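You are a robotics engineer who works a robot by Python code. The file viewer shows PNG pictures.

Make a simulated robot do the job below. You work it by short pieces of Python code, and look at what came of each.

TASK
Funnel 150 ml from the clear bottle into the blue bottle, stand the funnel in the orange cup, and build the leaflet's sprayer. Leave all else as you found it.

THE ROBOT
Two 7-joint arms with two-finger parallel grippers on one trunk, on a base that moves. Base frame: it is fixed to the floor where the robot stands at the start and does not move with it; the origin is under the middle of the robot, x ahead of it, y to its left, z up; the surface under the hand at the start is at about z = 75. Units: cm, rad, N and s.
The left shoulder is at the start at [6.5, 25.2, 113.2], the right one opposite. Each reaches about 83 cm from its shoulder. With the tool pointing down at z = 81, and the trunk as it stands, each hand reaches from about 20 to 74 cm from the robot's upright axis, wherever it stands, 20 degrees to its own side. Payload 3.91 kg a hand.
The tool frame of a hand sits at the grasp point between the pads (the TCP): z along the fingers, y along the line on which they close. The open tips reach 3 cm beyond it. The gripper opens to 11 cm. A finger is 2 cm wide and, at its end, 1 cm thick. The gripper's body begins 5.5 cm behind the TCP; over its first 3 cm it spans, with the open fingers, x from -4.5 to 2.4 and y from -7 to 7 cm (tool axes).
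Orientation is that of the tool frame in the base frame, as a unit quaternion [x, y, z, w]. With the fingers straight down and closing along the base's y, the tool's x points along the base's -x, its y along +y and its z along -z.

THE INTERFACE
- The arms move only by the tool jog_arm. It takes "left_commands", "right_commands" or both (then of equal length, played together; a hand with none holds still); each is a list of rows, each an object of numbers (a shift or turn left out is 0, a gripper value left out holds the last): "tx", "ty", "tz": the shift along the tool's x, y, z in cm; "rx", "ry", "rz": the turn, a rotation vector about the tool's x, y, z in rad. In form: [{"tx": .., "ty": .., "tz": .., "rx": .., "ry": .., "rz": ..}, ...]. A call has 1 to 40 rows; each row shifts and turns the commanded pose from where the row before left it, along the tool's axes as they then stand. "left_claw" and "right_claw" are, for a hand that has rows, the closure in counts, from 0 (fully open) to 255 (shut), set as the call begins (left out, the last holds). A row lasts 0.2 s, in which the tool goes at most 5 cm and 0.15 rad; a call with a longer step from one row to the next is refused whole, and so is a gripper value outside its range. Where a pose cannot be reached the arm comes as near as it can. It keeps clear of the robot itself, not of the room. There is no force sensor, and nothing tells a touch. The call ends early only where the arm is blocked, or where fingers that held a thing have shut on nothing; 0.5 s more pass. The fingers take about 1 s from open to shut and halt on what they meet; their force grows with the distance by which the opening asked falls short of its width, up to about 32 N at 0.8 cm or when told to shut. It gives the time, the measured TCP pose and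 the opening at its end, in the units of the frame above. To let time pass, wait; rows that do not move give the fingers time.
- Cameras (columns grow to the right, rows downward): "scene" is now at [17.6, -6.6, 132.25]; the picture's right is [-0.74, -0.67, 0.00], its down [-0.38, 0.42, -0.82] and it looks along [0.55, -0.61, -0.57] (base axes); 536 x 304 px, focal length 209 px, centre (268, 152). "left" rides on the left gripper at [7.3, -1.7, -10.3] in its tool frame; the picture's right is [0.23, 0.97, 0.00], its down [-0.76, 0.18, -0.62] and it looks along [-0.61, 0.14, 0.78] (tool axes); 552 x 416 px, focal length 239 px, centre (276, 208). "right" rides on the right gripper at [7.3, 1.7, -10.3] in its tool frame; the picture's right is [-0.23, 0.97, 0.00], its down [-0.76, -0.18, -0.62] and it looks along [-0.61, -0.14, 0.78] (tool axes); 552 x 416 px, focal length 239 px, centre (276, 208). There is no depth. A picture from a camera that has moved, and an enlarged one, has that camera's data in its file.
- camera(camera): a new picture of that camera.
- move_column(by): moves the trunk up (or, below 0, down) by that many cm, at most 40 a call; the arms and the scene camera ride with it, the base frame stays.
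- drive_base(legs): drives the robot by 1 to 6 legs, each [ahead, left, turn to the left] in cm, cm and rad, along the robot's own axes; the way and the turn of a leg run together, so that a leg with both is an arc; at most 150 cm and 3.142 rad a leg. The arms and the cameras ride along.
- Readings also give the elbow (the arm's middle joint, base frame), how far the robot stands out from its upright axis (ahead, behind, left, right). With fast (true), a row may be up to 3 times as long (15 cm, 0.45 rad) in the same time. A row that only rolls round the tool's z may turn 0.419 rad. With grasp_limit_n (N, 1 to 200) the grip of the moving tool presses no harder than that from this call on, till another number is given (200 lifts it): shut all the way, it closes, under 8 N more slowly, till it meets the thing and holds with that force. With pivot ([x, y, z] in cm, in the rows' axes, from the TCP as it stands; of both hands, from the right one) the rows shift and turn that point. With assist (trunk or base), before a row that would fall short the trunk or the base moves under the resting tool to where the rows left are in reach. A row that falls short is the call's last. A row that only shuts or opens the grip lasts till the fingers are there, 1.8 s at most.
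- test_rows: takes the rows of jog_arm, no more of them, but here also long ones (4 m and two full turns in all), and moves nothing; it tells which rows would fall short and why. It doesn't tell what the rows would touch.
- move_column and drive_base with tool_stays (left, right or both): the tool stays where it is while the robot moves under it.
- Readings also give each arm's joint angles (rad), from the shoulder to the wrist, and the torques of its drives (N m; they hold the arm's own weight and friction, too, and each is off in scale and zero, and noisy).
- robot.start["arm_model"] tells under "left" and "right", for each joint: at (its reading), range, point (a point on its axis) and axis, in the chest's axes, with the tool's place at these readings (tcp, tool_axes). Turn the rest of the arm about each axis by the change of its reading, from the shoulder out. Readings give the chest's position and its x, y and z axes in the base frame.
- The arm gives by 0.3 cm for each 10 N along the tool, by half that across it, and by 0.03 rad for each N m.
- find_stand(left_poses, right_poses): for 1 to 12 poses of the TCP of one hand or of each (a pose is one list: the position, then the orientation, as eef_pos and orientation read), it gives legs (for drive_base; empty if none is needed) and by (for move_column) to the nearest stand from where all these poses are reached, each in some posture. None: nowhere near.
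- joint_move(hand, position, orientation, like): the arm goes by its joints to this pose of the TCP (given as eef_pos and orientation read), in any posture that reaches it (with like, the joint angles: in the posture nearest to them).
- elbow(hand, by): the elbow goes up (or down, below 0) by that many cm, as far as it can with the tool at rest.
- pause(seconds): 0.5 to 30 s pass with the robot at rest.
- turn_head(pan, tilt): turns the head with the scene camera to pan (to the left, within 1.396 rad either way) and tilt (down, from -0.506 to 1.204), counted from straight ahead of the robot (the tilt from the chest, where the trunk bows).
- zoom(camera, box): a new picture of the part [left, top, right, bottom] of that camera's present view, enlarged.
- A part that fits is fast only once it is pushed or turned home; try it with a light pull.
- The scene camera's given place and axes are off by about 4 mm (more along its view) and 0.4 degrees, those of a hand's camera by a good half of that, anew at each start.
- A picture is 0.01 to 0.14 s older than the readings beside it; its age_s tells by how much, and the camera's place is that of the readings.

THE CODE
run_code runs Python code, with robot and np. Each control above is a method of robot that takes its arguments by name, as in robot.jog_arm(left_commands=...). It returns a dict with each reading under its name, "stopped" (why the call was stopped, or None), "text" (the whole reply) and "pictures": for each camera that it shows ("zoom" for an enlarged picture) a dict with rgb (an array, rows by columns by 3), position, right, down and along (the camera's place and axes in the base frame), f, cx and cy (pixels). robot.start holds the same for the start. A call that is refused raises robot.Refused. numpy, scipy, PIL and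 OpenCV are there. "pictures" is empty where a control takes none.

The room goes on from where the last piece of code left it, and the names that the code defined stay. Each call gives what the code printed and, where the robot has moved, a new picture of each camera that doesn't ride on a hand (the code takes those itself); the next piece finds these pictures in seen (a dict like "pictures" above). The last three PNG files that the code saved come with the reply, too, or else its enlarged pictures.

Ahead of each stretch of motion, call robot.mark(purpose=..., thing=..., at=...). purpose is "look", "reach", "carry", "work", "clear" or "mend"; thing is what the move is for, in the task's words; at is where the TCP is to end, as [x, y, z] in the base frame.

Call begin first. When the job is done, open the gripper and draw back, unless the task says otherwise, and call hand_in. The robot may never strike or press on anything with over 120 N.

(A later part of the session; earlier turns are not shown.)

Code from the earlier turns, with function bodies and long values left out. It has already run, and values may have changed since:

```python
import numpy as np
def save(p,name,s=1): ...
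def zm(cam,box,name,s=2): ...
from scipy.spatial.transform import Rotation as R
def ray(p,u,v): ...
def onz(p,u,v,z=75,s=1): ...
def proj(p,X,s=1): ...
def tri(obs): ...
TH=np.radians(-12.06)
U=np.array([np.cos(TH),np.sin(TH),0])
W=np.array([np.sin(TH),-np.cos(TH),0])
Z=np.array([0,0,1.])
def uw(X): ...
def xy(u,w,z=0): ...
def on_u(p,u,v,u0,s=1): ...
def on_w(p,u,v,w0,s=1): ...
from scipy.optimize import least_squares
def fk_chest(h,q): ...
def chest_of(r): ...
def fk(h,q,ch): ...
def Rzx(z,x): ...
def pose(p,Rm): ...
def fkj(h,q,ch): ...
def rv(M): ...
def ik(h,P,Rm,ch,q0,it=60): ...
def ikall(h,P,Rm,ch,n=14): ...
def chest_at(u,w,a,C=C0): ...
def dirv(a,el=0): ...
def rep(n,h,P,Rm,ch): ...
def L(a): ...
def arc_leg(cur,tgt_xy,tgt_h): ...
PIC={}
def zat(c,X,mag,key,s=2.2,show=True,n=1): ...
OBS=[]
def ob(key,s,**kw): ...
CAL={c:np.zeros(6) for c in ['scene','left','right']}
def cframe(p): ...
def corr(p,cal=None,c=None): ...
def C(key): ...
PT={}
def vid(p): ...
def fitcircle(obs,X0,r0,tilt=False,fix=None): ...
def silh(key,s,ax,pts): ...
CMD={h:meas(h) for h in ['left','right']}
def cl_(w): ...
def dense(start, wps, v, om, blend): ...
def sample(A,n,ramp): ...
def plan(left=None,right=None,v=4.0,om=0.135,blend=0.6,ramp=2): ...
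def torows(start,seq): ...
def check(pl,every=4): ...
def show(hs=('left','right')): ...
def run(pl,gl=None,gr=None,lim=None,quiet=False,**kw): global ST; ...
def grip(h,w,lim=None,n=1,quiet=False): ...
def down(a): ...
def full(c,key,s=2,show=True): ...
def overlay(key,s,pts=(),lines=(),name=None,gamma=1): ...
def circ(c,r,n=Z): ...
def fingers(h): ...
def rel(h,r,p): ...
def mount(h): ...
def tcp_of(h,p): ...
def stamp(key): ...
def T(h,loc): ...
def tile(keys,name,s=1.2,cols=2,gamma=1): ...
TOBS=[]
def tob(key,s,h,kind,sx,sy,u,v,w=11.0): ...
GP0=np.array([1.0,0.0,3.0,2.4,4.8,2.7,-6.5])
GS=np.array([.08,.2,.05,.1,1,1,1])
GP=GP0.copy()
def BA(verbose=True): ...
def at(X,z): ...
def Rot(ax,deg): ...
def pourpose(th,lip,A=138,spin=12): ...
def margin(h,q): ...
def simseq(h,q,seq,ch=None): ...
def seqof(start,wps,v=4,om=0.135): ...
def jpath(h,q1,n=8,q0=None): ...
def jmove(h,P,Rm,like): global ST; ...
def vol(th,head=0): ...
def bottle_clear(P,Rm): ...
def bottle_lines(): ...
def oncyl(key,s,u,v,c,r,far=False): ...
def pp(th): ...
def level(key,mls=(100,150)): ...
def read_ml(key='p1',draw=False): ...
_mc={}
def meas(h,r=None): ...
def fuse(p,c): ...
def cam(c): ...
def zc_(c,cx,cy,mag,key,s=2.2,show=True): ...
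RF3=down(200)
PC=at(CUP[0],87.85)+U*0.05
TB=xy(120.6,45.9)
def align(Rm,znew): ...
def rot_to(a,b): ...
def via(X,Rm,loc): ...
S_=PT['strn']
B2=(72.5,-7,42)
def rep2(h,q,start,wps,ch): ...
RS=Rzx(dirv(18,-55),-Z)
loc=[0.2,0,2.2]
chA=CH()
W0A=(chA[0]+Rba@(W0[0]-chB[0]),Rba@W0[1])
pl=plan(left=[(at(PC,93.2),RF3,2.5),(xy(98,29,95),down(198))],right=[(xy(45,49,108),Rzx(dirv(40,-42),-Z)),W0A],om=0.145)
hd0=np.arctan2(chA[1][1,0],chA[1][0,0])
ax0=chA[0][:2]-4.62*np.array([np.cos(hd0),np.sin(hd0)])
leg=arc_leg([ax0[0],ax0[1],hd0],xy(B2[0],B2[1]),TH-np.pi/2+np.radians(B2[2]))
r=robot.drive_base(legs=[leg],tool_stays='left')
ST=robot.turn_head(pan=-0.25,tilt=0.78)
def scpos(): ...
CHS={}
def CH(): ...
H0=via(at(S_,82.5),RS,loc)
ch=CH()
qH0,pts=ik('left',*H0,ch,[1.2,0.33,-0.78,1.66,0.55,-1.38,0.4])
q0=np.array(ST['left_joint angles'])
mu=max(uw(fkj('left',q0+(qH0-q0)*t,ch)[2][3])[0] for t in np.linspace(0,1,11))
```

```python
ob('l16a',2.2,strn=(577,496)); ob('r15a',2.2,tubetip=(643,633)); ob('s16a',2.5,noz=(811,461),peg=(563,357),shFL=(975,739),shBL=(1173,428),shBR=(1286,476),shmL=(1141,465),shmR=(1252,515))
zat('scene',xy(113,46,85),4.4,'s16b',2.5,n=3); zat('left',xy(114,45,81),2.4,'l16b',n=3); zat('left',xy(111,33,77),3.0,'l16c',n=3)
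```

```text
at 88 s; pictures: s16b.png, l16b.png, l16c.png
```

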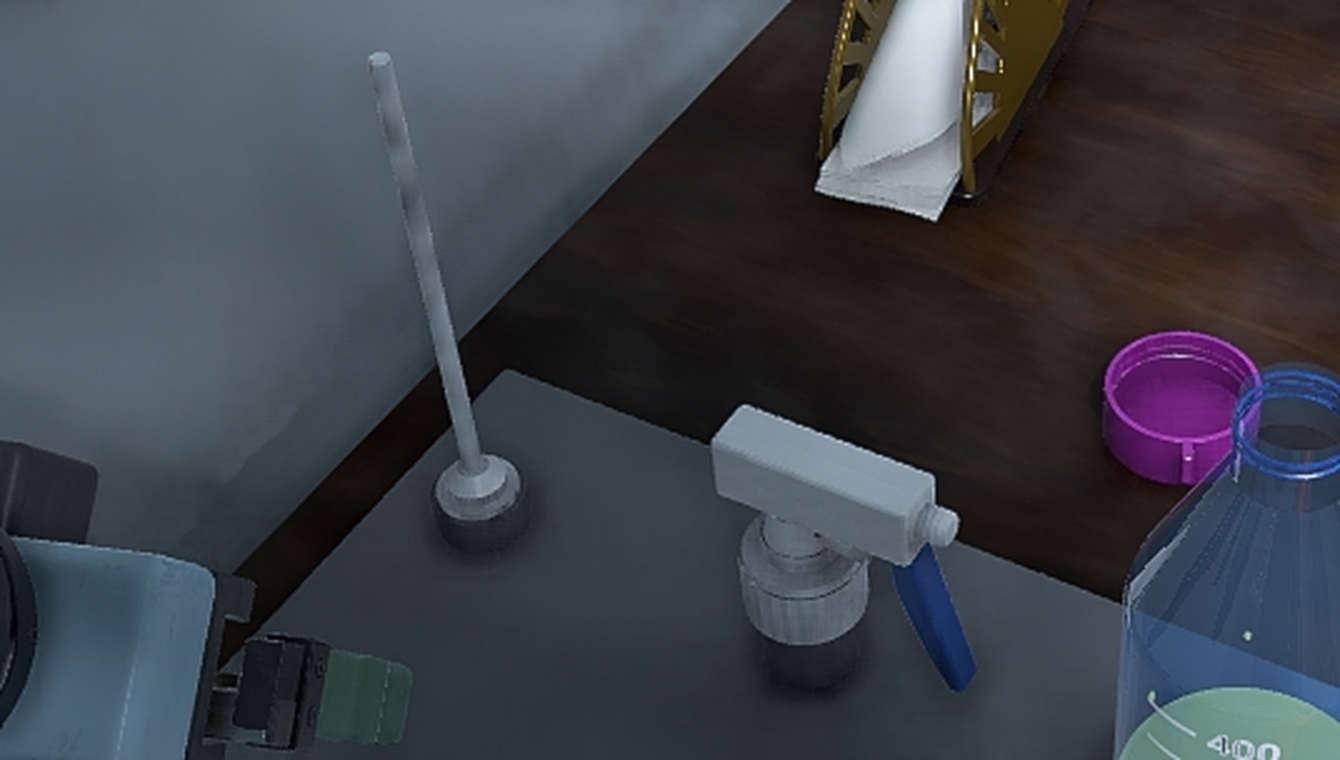

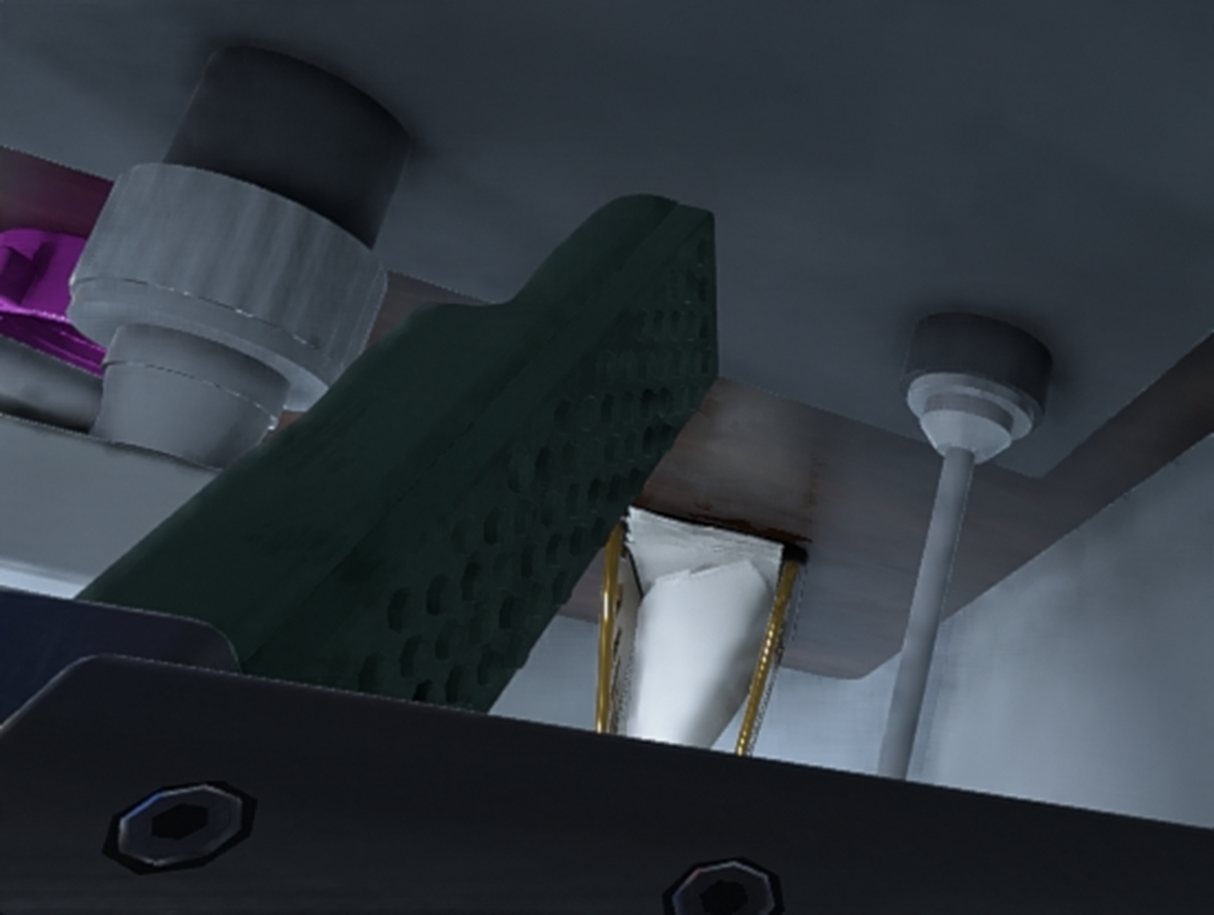

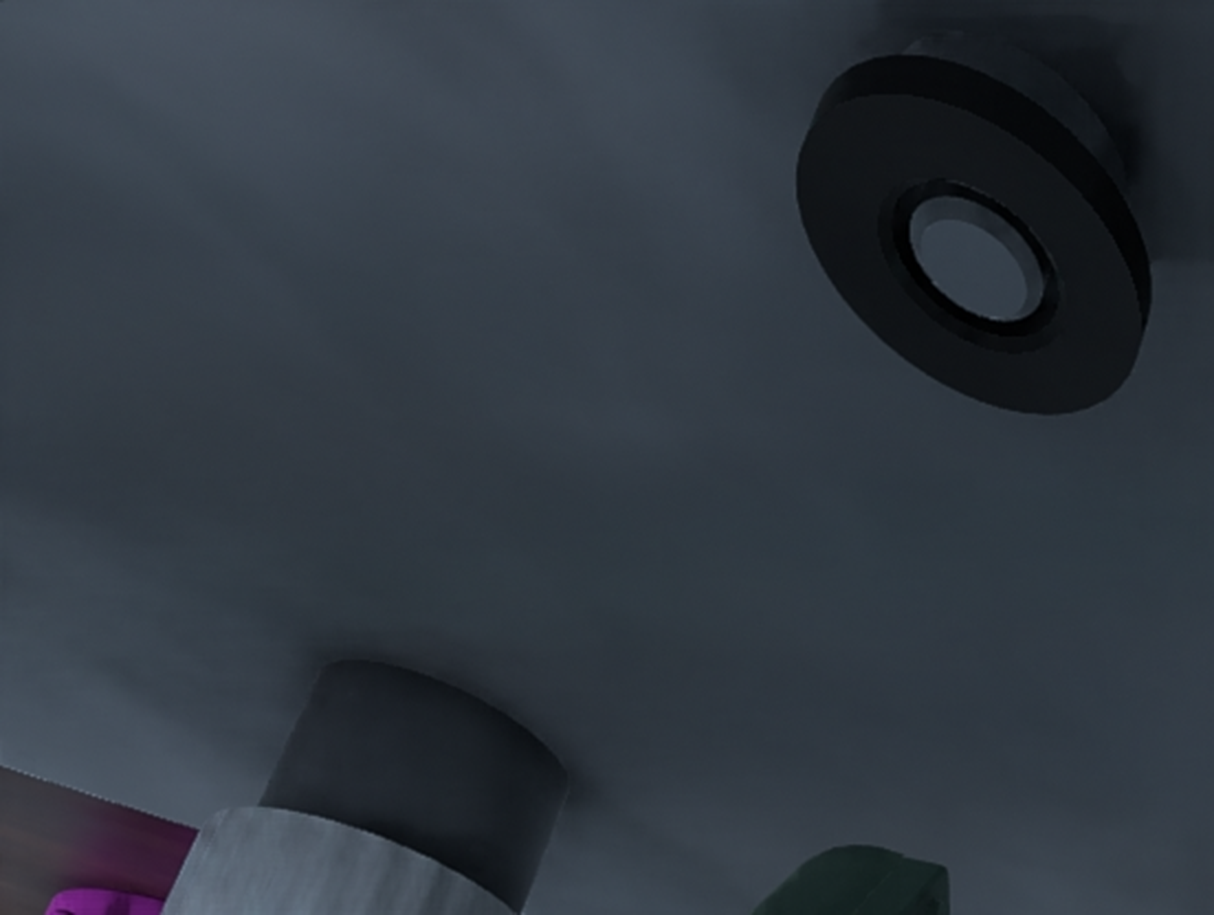

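```python
ob('s16b',2.5,tubetip=(379,59),tubebase=(475,464),matBL=(509,368),spig=(947,527)); ob('l16b',2.2,matBL=(1043,479),tubebase=(959,455)); ob('l16c',2.2,peg=(975,269)); ob('l1c',2.2,tubetip=(1069,822))
tob('l16b',2.2,'left','s',0,-1,180,825); tob('l16b',2.2,'left','c',1,-1,714,210); tob('l16b',2.2,'left','c',-1,-1,719,374)
def vid(p):
    if p['cam']=='scene': return ('scene',)+tuple(np.round(p['along'],1))
    return (p['cam'],)+tuple(np.round(np.array(p['position'])*2+0.137).astype(int))+(bool(p.get('fused')),)
VV={}
def corr(p,cal=None,c=None):
    d=CAL[p['cam']]+VV.get(vid(p),0)
    F=cframe(p); F2=F@R.from_rotvec(d[3:]).as_matrix()
    return dict(p,position=np.array(p['position'])+F@d[:3],right=F2[:,0],down=F2[:,1],along=F2[:,2])
def BA(verbose=True):
    from collections import defaultdict
    g=defaultdict(list)
    for o in OBS: g[o[0]].append(o)
    names=[n for n in g if np.ptp(np.array([PIC[o[1]]['position'] for o in g[n]]),axis=0).max()>2]
    obs=[o for o in OBS if o[0] in names]; keys=[o[1] for o in obs]+[t[4] for t in TOBS]
    views=sorted({vid(PIC[k]) for k in keys}); cams=['scene','left','right']
    X0=np.array([tri([(C(o[1]),o[2],o[3],1) for o in g[n]])[0] for n in names])
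    F=np.array([cframe(PIC[k]) for k in keys]); P=np.array([PIC[k]['position'] for k in keys])
    f=np.array([PIC[k]['f'] for k in keys]); c0=np.array([[PIC[k]['cx'],PIC[k]['cy']] for k in keys]); uv=np.array([o[2:4] for o in obs]+[t[5:7] for t in TOBS])
    ni=np.array([names.index(o[0]) for o in obs]); vi=np.array([views.index(vid(PIC[k])) for k in keys]); ci=np.array([cams.index(PIC[k]['cam']) for k in keys])
    TP=np.array([PIC[t[4]]['tcp'][t[0]][0] for t in TOBS]); TR=np.array([PIC[t[4]]['tcp'][t[0]][1] for t in TOBS])
    isc=np.array([t[1]=='c' for t in TOBS]); sx=np.array([t[2] for t in TOBS]); sy=np.array([t[3] for t in TOBS]); ww=np.array([t[7] for t in TOBS])
    own=np.array([False]*len(obs)+[PIC[t[4]]['cam']==t[0] for t in TOBS]); oth=np.array([False]*len(obs)+[PIC[t[4]]['cam']!=t[0] for t in TOBS])
    sc=np.array([[.25,.25,.7,.004,.004,.004],[.15,.15,.45,.0024,.0024,.0024],[.15,.15,.45,.0024,.0024,.0024]]); sv=np.array([[.05 if v[-1] is True else .08]*3+[.001]*3 for v in views])
    nv=len(views); k0=25+6*nv
    def px(x):
        cal=x[:18].reshape(3,6)*sc; gp=GP0+x[18:25]*GS; vv=x[25:k0].reshape(-1,6)*sv; X=X0+x[k0:].reshape(-1,3)
        lc=np.where(isc[:,None],np.c_[sx*gp[0],sy*(ww/2+gp[1]),0*sx+gp[2]],np.c_[0*sx+gp[3],sy*np.where(sx==0,gp[4],gp[5]),0*sx+gp[6]])
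        XX=np.vstack([X[ni],TP+np.einsum('nij,nj->ni',TR,lc)])
        d=cal[ci]+vv[vi]*(~own)[:,None]; l=np.einsum('nji,nj->ni',F,XX-P)-d[:,:3]; l=R.from_rotvec(-d[:,3:]).apply(l)
        return c0+f[:,None]*l[:,:2]/l[:,2:]-uv, l[:,2]
    n=k0+3*len(names); dep=px(np.zeros(n))[1]; sig=np.sqrt(0.5**2+(np.where(oth,0.07,0.015)*f/dep)**2)
    def res(x):
        e=(px(x)[0]/sig[:,None]).ravel(); e=np.sign(e)*np.sqrt(2*4*(np.sqrt(1+e*e/4)-1))
        return np.r_[e,x[:k0]]
    s=least_squares(res,np.zeros(n),method='trf'); x=s.x
    cov=np.linalg.inv(s.jac.T@s.jac); sd=np.sqrt(np.diag(cov))
    for i,c in enumerate(cams):
        CAL[c]=x[6*i:6*i+6]*sc[i]; print(c,CAL[c][:3],np.degrees(CAL[c][3:]),'sd',(sd[6*i:6*i+6]*sc[i])[:3],np.degrees((sd[6*i:6*i+6]*sc[i])[3:]))
    VV.clear()
    for v,d in zip(views,x[25:k0].reshape(-1,6)*sv): VV[v]=d
    GP[:]=GP0+x[18:25]*GS; print('GP',GP)
    e=np.linalg.norm(px(x)[0],axis=1)/sig
    for i,nm in enumerate(names):
        k=k0+3*i; PT[nm]=X0[i]+x[k:k+3]; ee=e[:len(obs)][ni==i]
        if verbose is True or (verbose and nm in verbose) or ee.max()>3: print(nm,uw(PT[nm]),'sd',sd[k:k+3],'res',ee.round(1))
    print('tool res',e[len(obs):].round(1))
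    print('view rms',np.sqrt(np.mean(x[25:k0]**2)).round(2),'rms',np.sqrt(np.mean(e**2)).round(2))
BA()
S_=PT['strn']
print('strainer',silh('l16a',2.2,S_,[(527,275),(689,290),(497,455),(670,478),(517,490),(637,503)]))
print('base front',uw(oncyl('l16a',2.2,606,225,S_,0.7)))
print('tube',silh('l16b',2.2,PT['tubebase'],[(916,330),(1053,355),(901,380),(1044,410),(907,393),(1034,420),(925,400),(1013,418),(921,420),(1011,440),(944,453),(975,457),(879,773),(908,777)]))
print(silh('r15a',2.2,PT['tubetip'],[(616,620),(666,617)]))
go=[('l16c',2.2,[(797,190),(812,125),(880,94),(980,120),(1080,200),(1140,310),(1125,385),(1050,415),(940,378),(850,300)]),('l6a',2.2,[(600,62),(660,85),(688,160),(655,262),(575,308),(510,285),(489,205),(520,105)]),('s16a',2.5,[(498,368),(520,323),(578,303),(620,322),(630,352),(605,398),(553,416),(512,402)])]
GK=fitcircle(go,PT['peg'],1.25)
print('hole',[np.linalg.norm((onz(C('l16c'),u,v,GK[0][2],2.2)-GK[0])[:2]).round(2) for u,v in [(878,222),(1015,352),(1063,300),(920,176),(893,228),(1010,336)]], 'bottom',uw(oncyl('l16c',2.2,1040,108,GK[0],GK[1])))
```

```text
scene [ 0.12 -0.18  0.45] [0.13 0.03 0.12] sd [0.1  0.1  0.09] [0.08 0.07 0.06]
left [0.24 0.04 0.6 ] [-0.    0.18 -0.07] sd [0.02 0.03 0.05] [0.07 0.06 0.04]
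right [-0.03 -0.04  0.07] [ 0.04  0.03 -0.05] sd [0.02 0.03 0.05] [0.07 0.06 0.05]
GP [ 0.98  0.09  2.98  2.35  4.59  2.52 -6.46]
noz [108.21  32.91  77.95] sd [0.05 0.05 0.08] res [0.3 0.2 1.1 0.8 0.7 0.8]
peg [114.19  32.9   77.26] sd [0.04 0.05 0.06] res [0.3 0.8 1.3 0.7 1.1 0.2]
strn [120.67  32.89  78.15] sd [0.05 0.05 0.06] res [0.7 0.4 0.9 0.5 0.4]
shFL [102.38  29.52  78.15] sd [0.04 0.05 0.07] res [1.4 0.7 1.  1.  1.7]
shFR [99.97 29.5  78.16] sd [0.05 0.05 0.08] res [5.2 1.1 1.6]
shBL [102.42  36.66  77.96] sd [0.04 0.05 0.07] res [0.6 0.9 1.3 0.5 0.9]
shBR [100.    36.8   77.74] sd [0.04 0.05 0.07] res [0.8 2.1 1.4 0.6 1.8]
shmL [102.38  35.34  78.54] sd [0.05 0.05 0.08] res [1.2 0.7 2.5 1.6]
shmR [100.14  35.64  78.04] sd [0.07 0.13 0.21] res [0.1 0.1]
tubetip [120.67  45.87  94.1 ] sd [0.08 0.06 0.06] res [0.7 0.2 0.8 0.7]
matFL [123.29  25.79  76.37] sd [0.41 0.21 0.29] res [0.2 0.4]
matFR [77.99 26.03 76.47] sd [0.09 0.07 0.14] res [0.4 2.1 1.6]
matBL [124.17  51.86  75.96] sd [0.06 0.07 0.07] res [0.2 0.1 1.5 0.5 1.5 0.8]
tubebase [120.65  45.86  78.53] sd [0.05 0.06 0.07] res [0.9 1.  2.8 0.6 0.7 0.9]
spig [103.99  45.99  83.88] sd [0.06 0.07 0.09] res [0.4 1.6 1.3]
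matBR [78.29 51.86 75.93] sd [0.03 0.13 0.17] res [0.5 0.9 1.1 0.1]
lf1 [72.58 57.04 76.19] sd [0.04 0.08 0.09] res [0.8 0.6 0.4 0.5 1.3]
lf2 [82.61 58.52 76.11] sd [0.04 0.1  0.11] res [2.5 0.2 2.6 0.4]
blA [59.41 58.56 82.03] sd [0.05 0.09 0.1 ] res [0.7 1.3 1.  0.3 0.1]
blB [59.58 57.27 80.27] sd [0.05 0.09 0.11] res [1.1 1.1 0.7 0.8]
arr5 [85.83 61.62 80.61] sd [0.04 0.1  0.1 ] res [0.8 1.2 0.7 0.4 1.7]
arr6 [77.31 59.48 79.28] sd [0.04 0.1  0.1 ] res [1.5 0.7 1.5]
throat [67.7  44.94 90.62] sd [0.04 0.09 0.13] res [0.3 0.2 0.3]
blC [52.72 57.57 82.02] sd [0.04 0.08 0.09] res [0.8 0.1 1.4 1.6]
blD [52.98 56.18 80.35] sd [0.05 0.08 0.1 ] res [0.2 1.4 3.2]
flex [50.   52.32 86.2 ] sd [0.04 0.06 0.08] res [0.8 0.6 1.  1.2 0.2]
tool res [0.2 0.6 0.5 1.  0.3 0.8 1.1 0.8 0.6 0.4 1.8 0.8 0.6 0.5 0.7 0.6 1.1 0.5
 0.4 0.3 0.9 0.4 0.5 0.6 0.1 0.3 0.9 1.7]
view rms 0.35 rms 1.14
strainer [[76.05  0.69]
 [75.93  0.69]
 [77.92  0.69]
 [77.87  0.74]
 [78.21  0.48]
 [78.15  0.5 ]]
base front [120.3   32.3   76.08]
tube [[76.06  1.41]
 [75.82  1.44]
 [77.24  1.47]
 [77.12  1.48]
 [77.48  1.3 ]
 [77.39  1.32]
 [77.52  0.92]
 [77.44  0.89]
 [77.98  0.91]
 [77.94  0.94]
 [78.56  0.32]
 [78.49  0.3 ]
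 [85.2   0.21]
 [85.19  0.33]]
[[93.91  0.3 ]
 [93.94  0.32]]
circle [114.19  32.9   77.25] r 1.302 n [0. 0. 1.] rms 0.029
hole [np.float64(0.71), np.float64(0.72), np.float64(0.68), np.float64(0.72), np.float64(0.6), np.float64(0.57)] bottom [114.4   31.62  76.88]
at 88 s; pictures: none, as the robot has not moved
```

```python
loc=[0.3,0,2.2]; GS_=via(at(S_,77.35),RS,loc)
robot.mark(purpose='reach',thing='strainer',at=L(GS_[0]))
run(plan(left=[GS_],v=1.2),gl=3.0,lim=20)
zat('left',at(S_,77.3),4,'l17a',show=False,n=2); overlay('l17a',2.2,lines=fingers('left'),pts=[S_,T('left',loc)],gamma=.7)
```

```text
NOTE ["left joints allow a turn about the tool's z of: [4.712, -2.618]"]
t 89.4 chest [ 75.44  -3.45 114.09]
left tcp [120.42  31.92  79.25] err [ 0.06 -0.01 -0.08] rot [ 0.17 -0.18  0.  ] grip 5.59 el [116.  -9.  89.] q [ 1.14  0.34 -0.79  1.58  0.49 -1.26  0.36] tq [15.24, -1.05, 6.35, 5.5, -0.43, 0.36, -0.05]
at 89 s; pictures: scene, l17a.png
```

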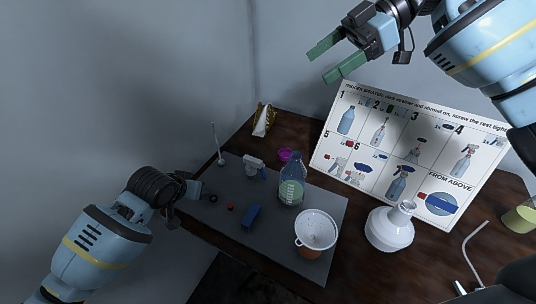

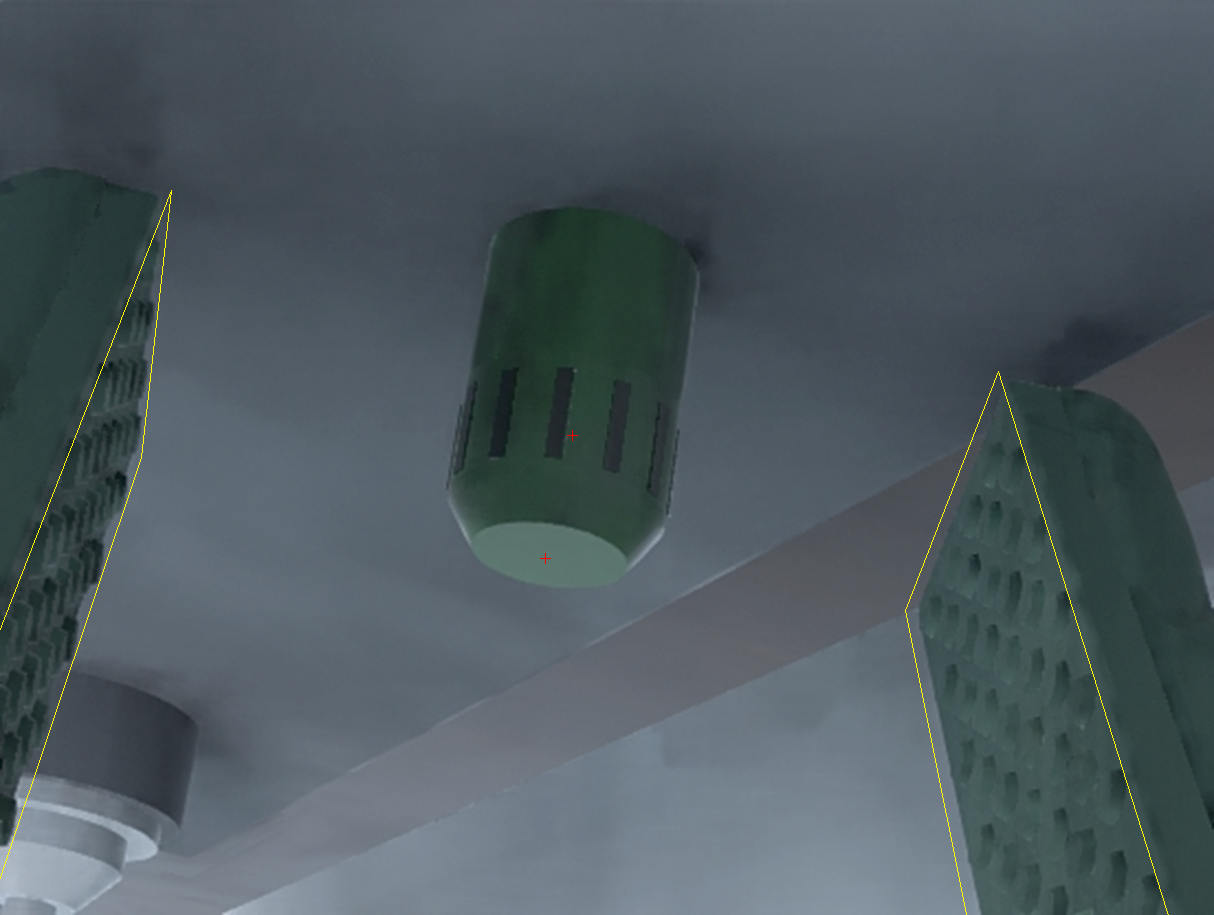

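```python
ob('l17a',2.2,strn=(549,554))
grip('left',0,lim=25)
zat('left',at(S_,77.3),6,'l18a',show=False,n=3); overlay('l18a',2.2,lines=[circ(at(S_,76),.7)[k:k+2] for k in range(0,48,4)],pts=[S_],gamma=.7)
```

```text
NOTE ["left joints allow a turn about the tool's z of: [4.712, -2.618]"]
t 91.2 chest [ 75.44  -3.45 114.09]
left tcp [120.42  31.98  79.35] err [0.07 0.05 0.03] rot [ 0.15 -0.16  0.  ] grip 1.29 el [116.  -9.  89.] q [ 1.14  0.34 -0.79  1.58  0.49 -1.26  0.36] tq [15.35, -0.8, 6.46, 5.9, -0.38, 0.29, 0.03]
at 91 s; pictures: scene, l18a.png
```

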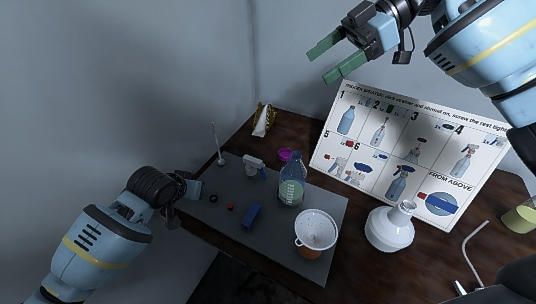

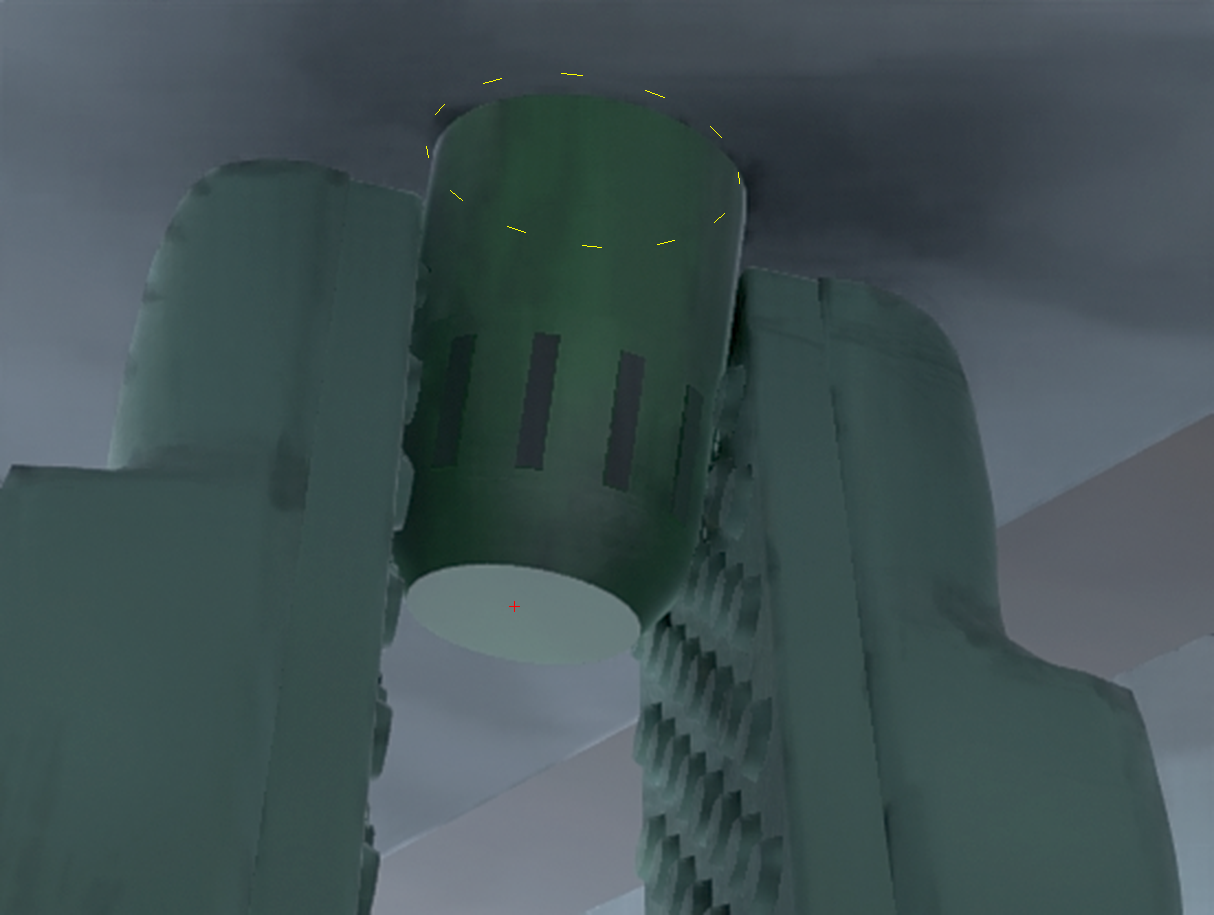

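```python
TT=PT['tubetip'].copy(); off=GS_[0]-at(S_,76.03)
def sp(X): return (np.array(X)+off,RS)
robot.mark(purpose='carry',thing='strainer',at=L(sp(at(TT,93))[0]))
pl=plan(left=[sp(at(S_,79.5)),sp(at(TT,95.4)-W*4),sp(at(TT,95.7))+(2.5,),sp(at(TT,94.6))+(1.0,)],blend=0.5); check(pl,4); run(pl)
def cyl(c,r,h,n=Z): return [circ(c,r,n)[k:k+2] for k in range(0,48,4)]+[circ(c+np.array(n)*h,r,n)[k:k+2] for k in range(0,48,4)]
zat('left',at(TT,94.6),6,'l19a',show=False,n=3); overlay('l19a',2.2,gamma=.7)
zat('right',at(TT,94.6),6,'r19a',show=False,n=3); overlay('r19a',2.2,gamma=.7)
zat('scene',at(TT,94.6),6,'s19a',2.5,show=False,n=3); overlay('s19a',2.5,gamma=.7)
```

```text
left 11 rows
   3 tcp [120.4  35.6  89.2] wr [117.  25. 105.] el [118.  -3.  93.] [ 1.33  0.26 -0.75  1.57  0.55 -1.45  0.37]
   7 tcp [120.4  43.2  98.8] wr [117.  33. 114.] el [116.   5. 102.] [ 1.62  0.06 -0.74  1.22  0.6  -1.49  0.32]
   10 tcp [120.4  44.9  97.9] wr [117.  35. 113.] el [115.   6. 102.] [ 1.64  0.01 -0.75  1.12  0.59 -1.43  0.3 ]
every row is in reach
NOTE ["left joints allow a turn about the tool's z of: [3.491, -2.793]"]
t 93.7 chest [ 75.44  -3.45 114.09]
left tcp [120.42  44.9   97.77] err [ 0.06 -0.   -0.12] rot [-0.13 -0.03 -0.04] grip 1.28 el [115.   6. 102.] q [ 1.63  0.01 -0.73  1.12  0.57 -1.44  0.28] tq [19.75, -2.43, 5.93, 5.77, -0.32, 0.37, -0.11]
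at 94 s; pictures: scene, l19a.png, r19a.png, s19a.png
```

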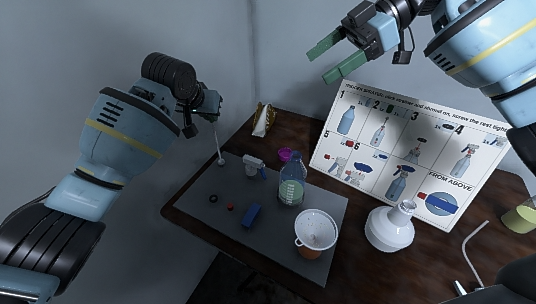

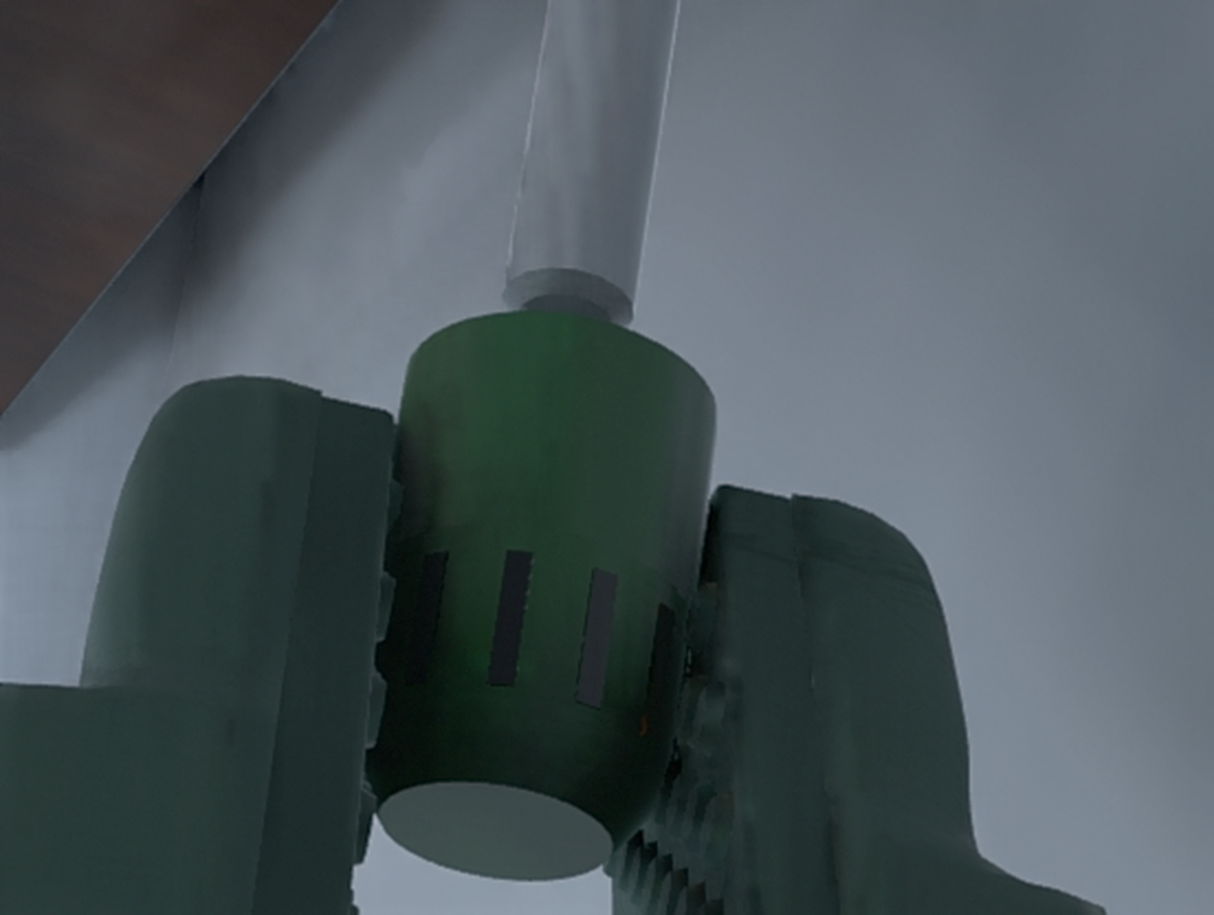

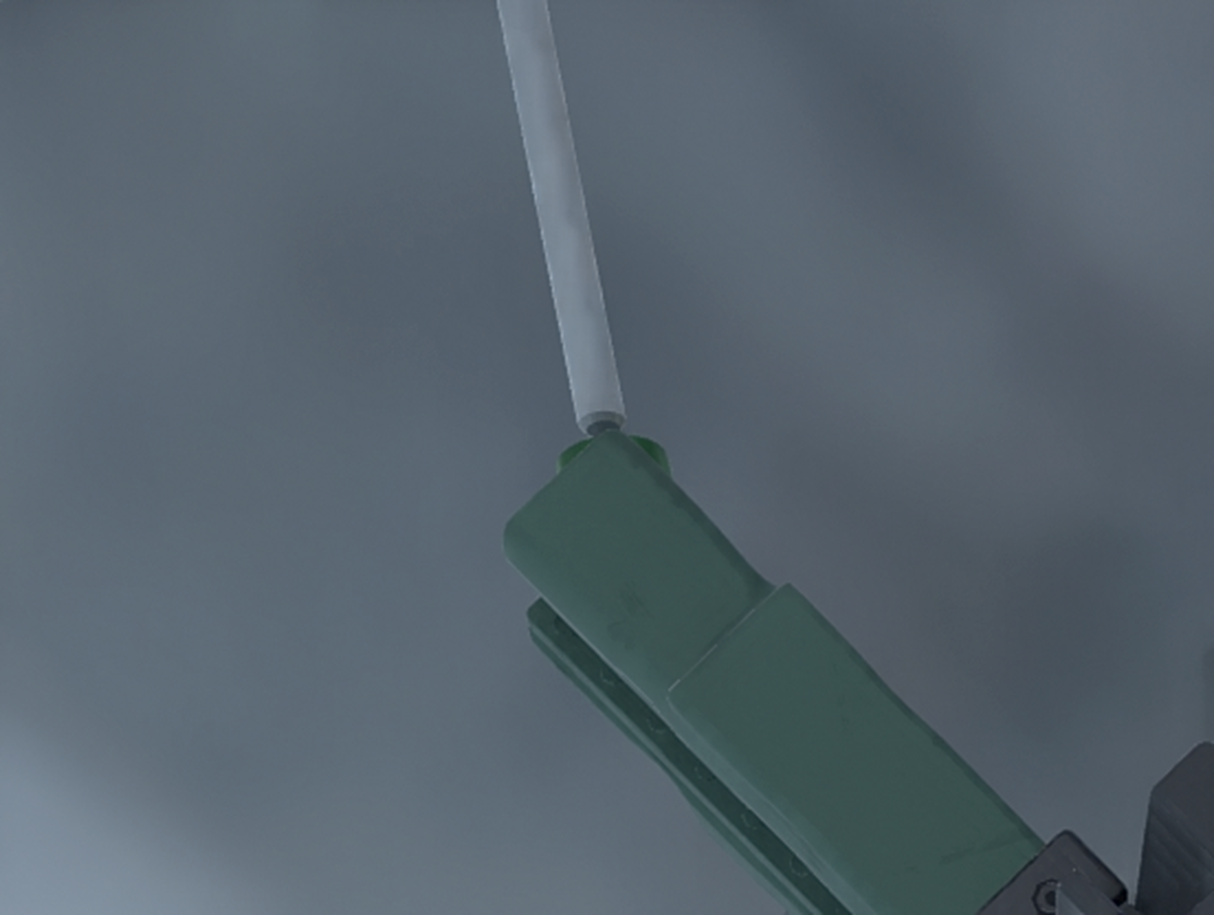

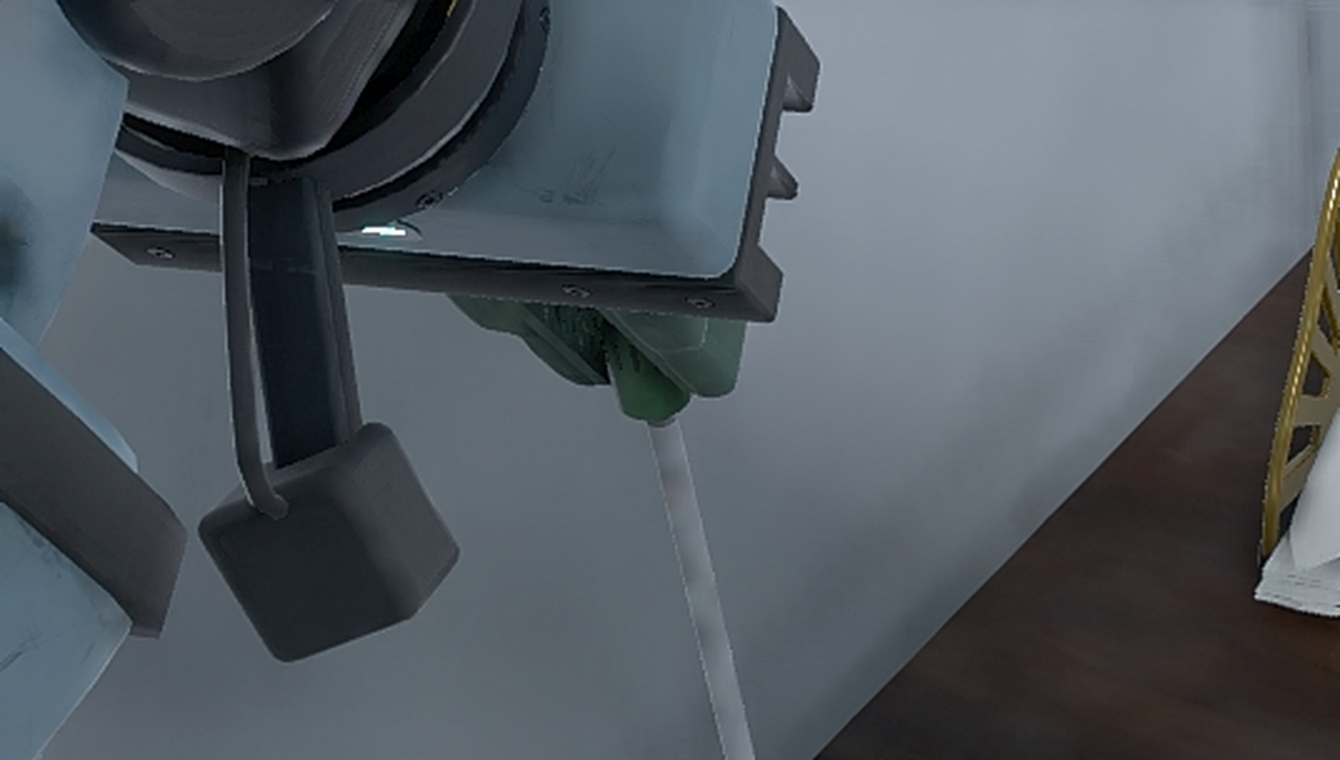

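```python
def lat(key,s,ax,pts,nm=''):
    p=C(key); o=np.array(p['position']); f=ax[:2]-o[:2]; f/=np.linalg.norm(f); n=np.array([-f[1],f[0]]); out=[]
    for u,v in pts:
        o,d=ray(p,u/s,v/s); t=((ax[:2]-o[:2])@d[:2])/(d[:2]@d[:2]); Y=o+d*t; e=Y[:2]-ax[:2]; out.append((Y[2],np.sign(e@n)*np.linalg.norm(e)))
    out=np.array(out); print(key,nm,'dir',uw(np.r_[n,0])[:2],'z',out[:,0],'mid %.3f r %.3f'%(out[:,1].mean(),np.ptp(out[:,1])/2)); return np.r_[n,0],out[:,1].mean()
a1=lat('l19a',2.2,TT,[(507,275),(636,295)],'tube'); a2=lat('l19a',2.2,TT,[(402,390),(715,432)],'strainer')
b1=lat('r19a',2.2,TT,[(576,415),(624,408)],'tube'); b2=lat('r19a',2.2,TT,[(559,466),(667,456)],'strainer')
c1=lat('s19a',2.5,TT,[(651,440),(681,432)],'tube'); c2=lat('s19a',2.5,TT,[(618,400),(690,398)],'strainer')
lat('l19a',2.2,TT,[(547,0),(676,20)],'tube low'); lat('r19a',2.2,TT,[(498,8),(547,0)],'tube low')
d=np.linalg.solve([a1[0][:2],b1[0][:2]],[a1[1]-a2[1],b1[1]-b2[1]]); d=np.r_[d,0]; print('move',uw(d))
print('str bottom',uw(oncyl('l19a',2.2,567,312,TT-d,0.7)),'tube edge',uw(oncyl('l19a',2.2,574,269,TT,0.3)))
```

```text
l19a tube dir [ 0.91 -0.41] z [93.92 93.91] mid 0.023 r 0.293
l19a strainer dir [ 0.91 -0.41] z [94.59 94.55] mid 0.051 r 0.698
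r19a tube dir [-0.29 -0.96] z [93.94 93.92] mid -0.003 r 0.303
r19a strainer dir [-0.29 -0.96] z [94.56 94.58] mid 0.041 r 0.676
s19a tube dir [ 0.7  -0.71] z [93.61 93.67] mid -0.002 r 0.294
s19a strainer dir [ 0.7  -0.71] z [94.67 94.41] mid 0.058 r 0.661
l19a tube low dir [ 0.91 -0.41] z [92.45 92.44] mid 0.014 r 0.302
r19a tube low dir [-0.29 -0.96] z [88.8  88.75] mid 0.006 r 0.309
move [-0.01  0.05  0.  ]
str bottom [120.39  45.18  94.51] tube edge [120.57  45.58  94.02]
at 94 s; pictures: none, as the robot has not moved
```

```python
def force(h,tq0):
    P,Rm,pts,J=fkj(h,ST[h+'_joint angles'],CH()); Jv=J[:3]*0.3; dt=np.array(ST[h+'_joint torques'])-tq0; w=1/np.array([.7,.7,.4,.4,.12,.12,.08])
    return uw(-np.linalg.lstsq(Jv.T*w[:,None],dt*w,rcond=None)[0])
_run=run
def run(pl,**kw):
    import io,contextlib
    b=io.StringIO()
    with contextlib.redirect_stdout(b): r=_run(pl,**kw)
    for l in b.getvalue().split('\n'):
        if l and not l.startswith('NOTE'): print(l)
    ex=[l for l in r['text'].split('\n') if l.split(':')[0] not in robot.start and 'allow a turn' not in l]
    if ex: print('NOTE',ex)
    return r
def line(h,P,n,Rm=None):
    P0,R0_=CMD[h]; w=rv(R0_.T@Rm) if Rm is not None else np.zeros(3)
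    return [(P0+(np.array(P)-P0)*(i+1)/n,R0_@R.from_rotvec(w*(i+1)/n).as_matrix()) for i in range(n)]
robot.mark(purpose='work',thing='strainer',at=L(sp(at(TT,92.6))[0]))
tq0=np.array(ST['left_joint torques']); P0=CMD['left'][0]+d; e0=meas('left')[0]-CMD['left'][0]
seq=[(P0-Z*z,RS) for z in (0.1,0.3,0.55,0.8,1.05,1.3)]
run({'left':seq},quiet=True); dz=1.3
while True:
    e=uw(meas('left')[0]-CMD['left'][0]-e0); Fc=force('left',tq0); print(round(dz,2),e,Fc.round(1),ST['left_grip_width'])
    if e[2]>0.5 or Fc[2]>17 or dz>2.7 or ST['stopped']: break
    dz+=0.3; run({'left':line('left',P0-Z*dz,2)},quiet=True)
zat('left',at(TT,93.6),6,'l20a',show=False,n=2); overlay('l20a',2.2,gamma=.7)
zat('right',at(TT,94.6),6,'r20a',show=False,n=2); overlay('r20a',2.2,gamma=.7)
```

```text
1.3 [-0.08  0.06  0.27] [-0.6 -0.9  0.8] 1.28
1.6 [-0.16  0.07  0.29] [-0.1  0.   2.3] 1.28
1.9 [-0.21  0.01  0.45] [ 0.4 -0.6  6.4] 1.28
2.2 [-0.24  0.01  0.78] [0.5 0.3 8.6] 1.28
at 97 s; pictures: scene, l20a.png, r20a.png
```

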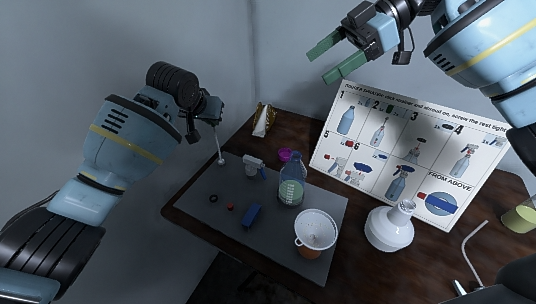

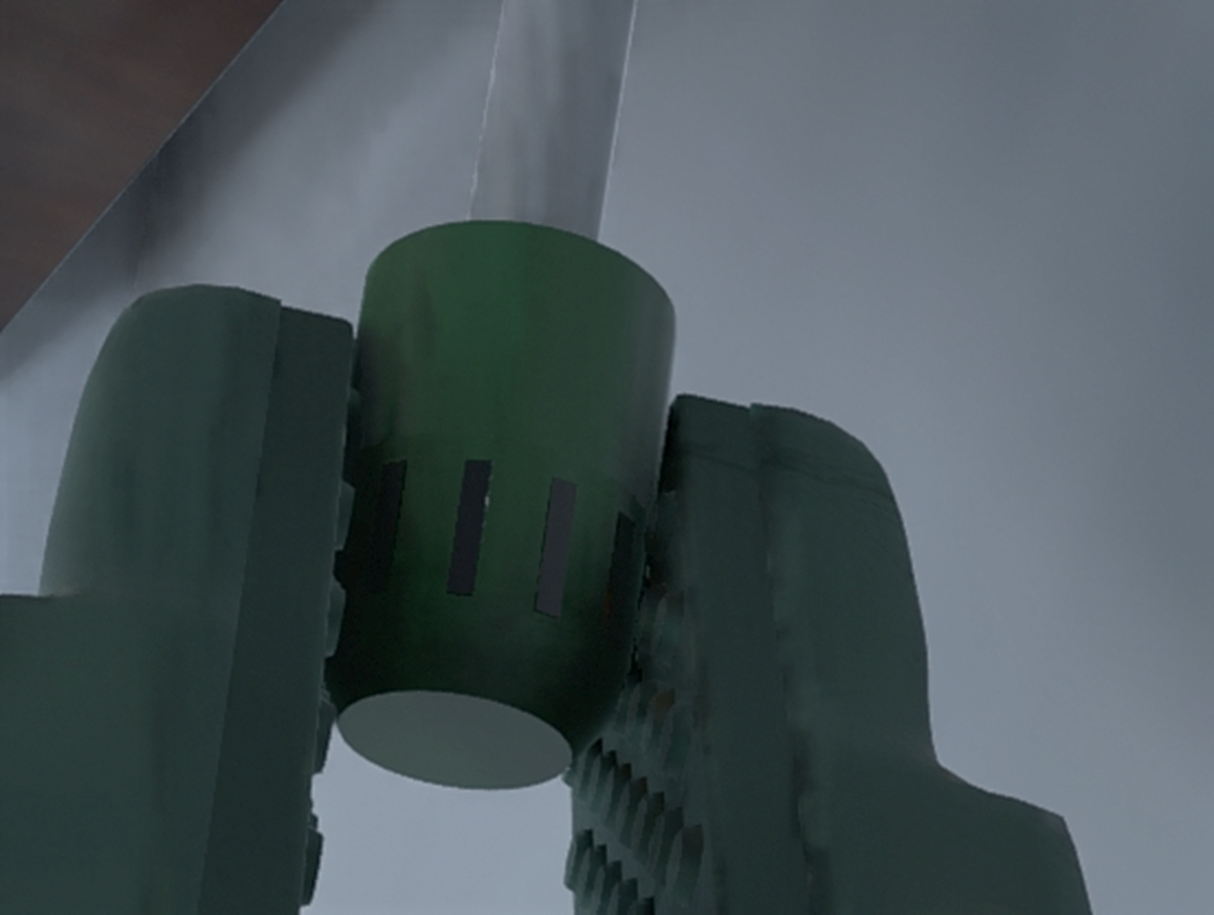

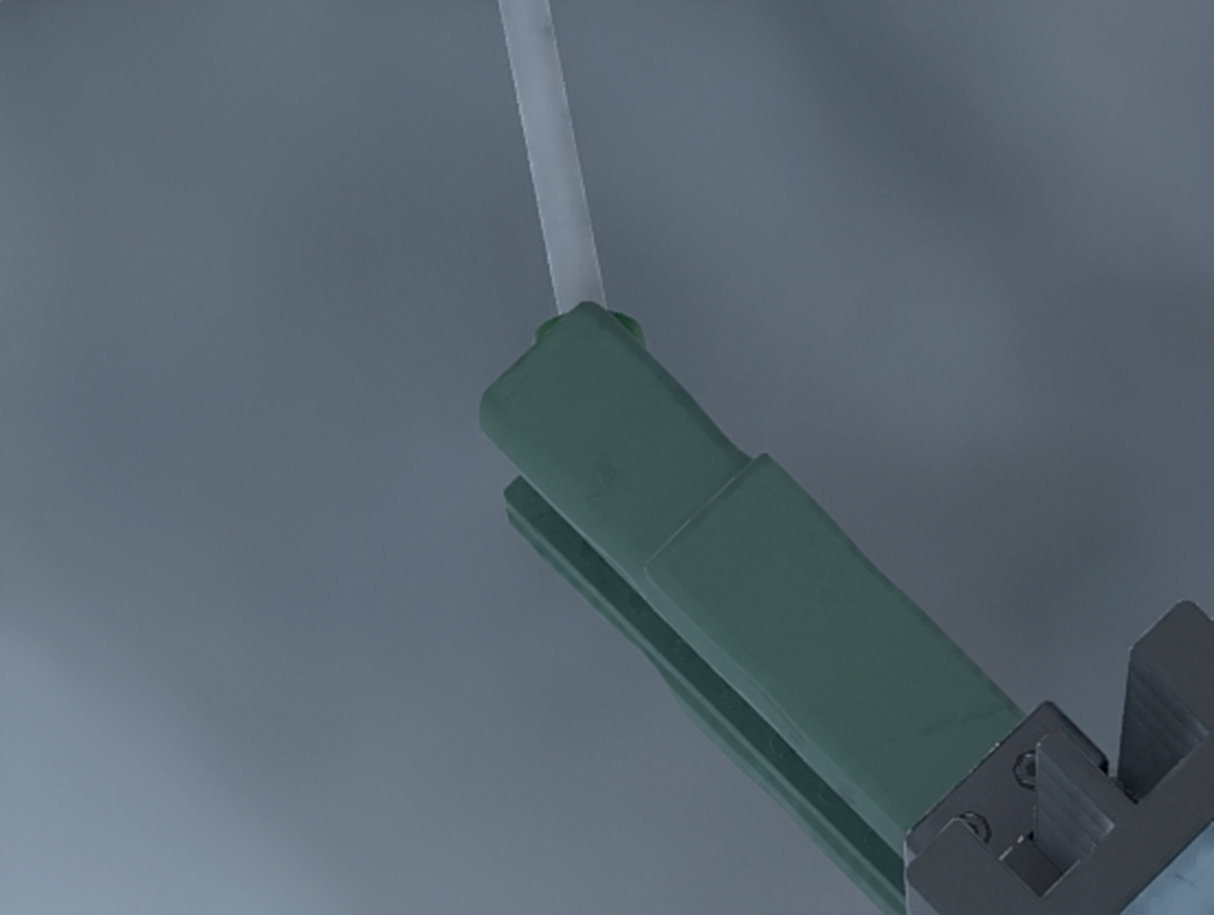

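```python
lat('r20a',2.2,TT,[(535,341),(644,331)],'strainer'); show()
for k in ['r19a','r20a']: print(uw(PIC[k]['position']),PIC[k]['cx'],PIC[k]['cy'],PIC[k]['along']*100)
for i in range(2):
    dz+=0.25; run({'left':line('left',P0-Z*dz+U*0.08*(i+1),2)},quiet=True)
    e=uw(meas('left')[0]-CMD['left'][0]-e0); Fc=force('left',tq0); print(round(dz,2),e,Fc.round(1),ST['left_grip_width'],_mc[('left',ST['time_s'])][2],ST['left_joint torques'])
    if ST['stopped']: break
zat('left',at(TT,93.6),6,'l21a',show=False,n=2); overlay('l21a',2.2,gamma=.7)
zat('right',at(TT,94.6),6,'r21a',show=False,n=2); overlay('r21a',2.2,gamma=.7); show()
```

```text
r20a strainer dir [-0.29 -0.96] z [93.03 93.03] mid 0.067 r 0.682
left tcp [120.18  44.96  96.35] err [-0.18  0.01  0.66] rot [-0.46  0.18 -0.1 ] grip 1.28 el [115.   5. 101.] q [ 1.62  0.02 -0.76  1.12  0.58 -1.4   0.3 ] tq [14.86, -2.71, 3.47, 3.05, -0.04, -0.64, 0.03]
right tcp [ 92.38  51.97 114.93] err [-0.06 -0.06  0.03] rot [-0.02  0.    0.01] grip 9.99 el [ 56.  48. 111.] q [ 1.86  0.84 -0.85  1.41  2.07 -1.5  -0.8 ] tq [17.59, 2.31, 7.56, 1.76, 0.69, 0.55, 0.1]
[ 81.05  57.74 115.04] 657.6 928.3 [96.96 24.25  3.22]
[ 80.99  57.68 115.07] 660.2 926.7 [96.96 24.27  3.19]
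2.45 [-0.27 -0.03  0.96] [ 0.4 -0.1 13.8] 1.28 [array([120.17,  44.89,  96.28]), array([120.23,  44.96,  96.29]), array([120.26,  44.91,  96.28])] [12.28, -2.14, 2.89, 0.72, 0.27, -1.13, 0.06]
2.7 [-0.34  0.05  1.25] [ 0.2  0.1 17.5] 1.29 [array([120.25,  45.06,  96.42]), array([120.24,  45.  ,  96.28]), array([120.21,  44.94,  96.28])] [9.95, -1.96, 1.63, -0.18, 0.26, -1.58, -0.05]
left tcp [120.23  45.    96.32] err [-0.28  0.05  1.13] rot [-1.    0.29 -0.21] grip 1.29 el [115.   5. 101.] q [ 1.61  0.02 -0.76  1.12  0.57 -1.39  0.3 ] tq [9.95, -1.96, 1.63, -0.18, 0.26, -1.58, -0.05]
right tcp [ 92.29  51.92 114.93] err [-0.16 -0.12  0.03] rot [-0.02  0.04 -0.02] grip 9.99 el [ 56.  48. 111.] q [ 1.86  0.84 -0.85  1.41  2.07 -1.5  -0.8 ] tq [17.64, 1.95, 7.53, 1.7, 0.71, 0.55, 0.1]
at 99 s; pictures: scene, l21a.png, r21a.png
```

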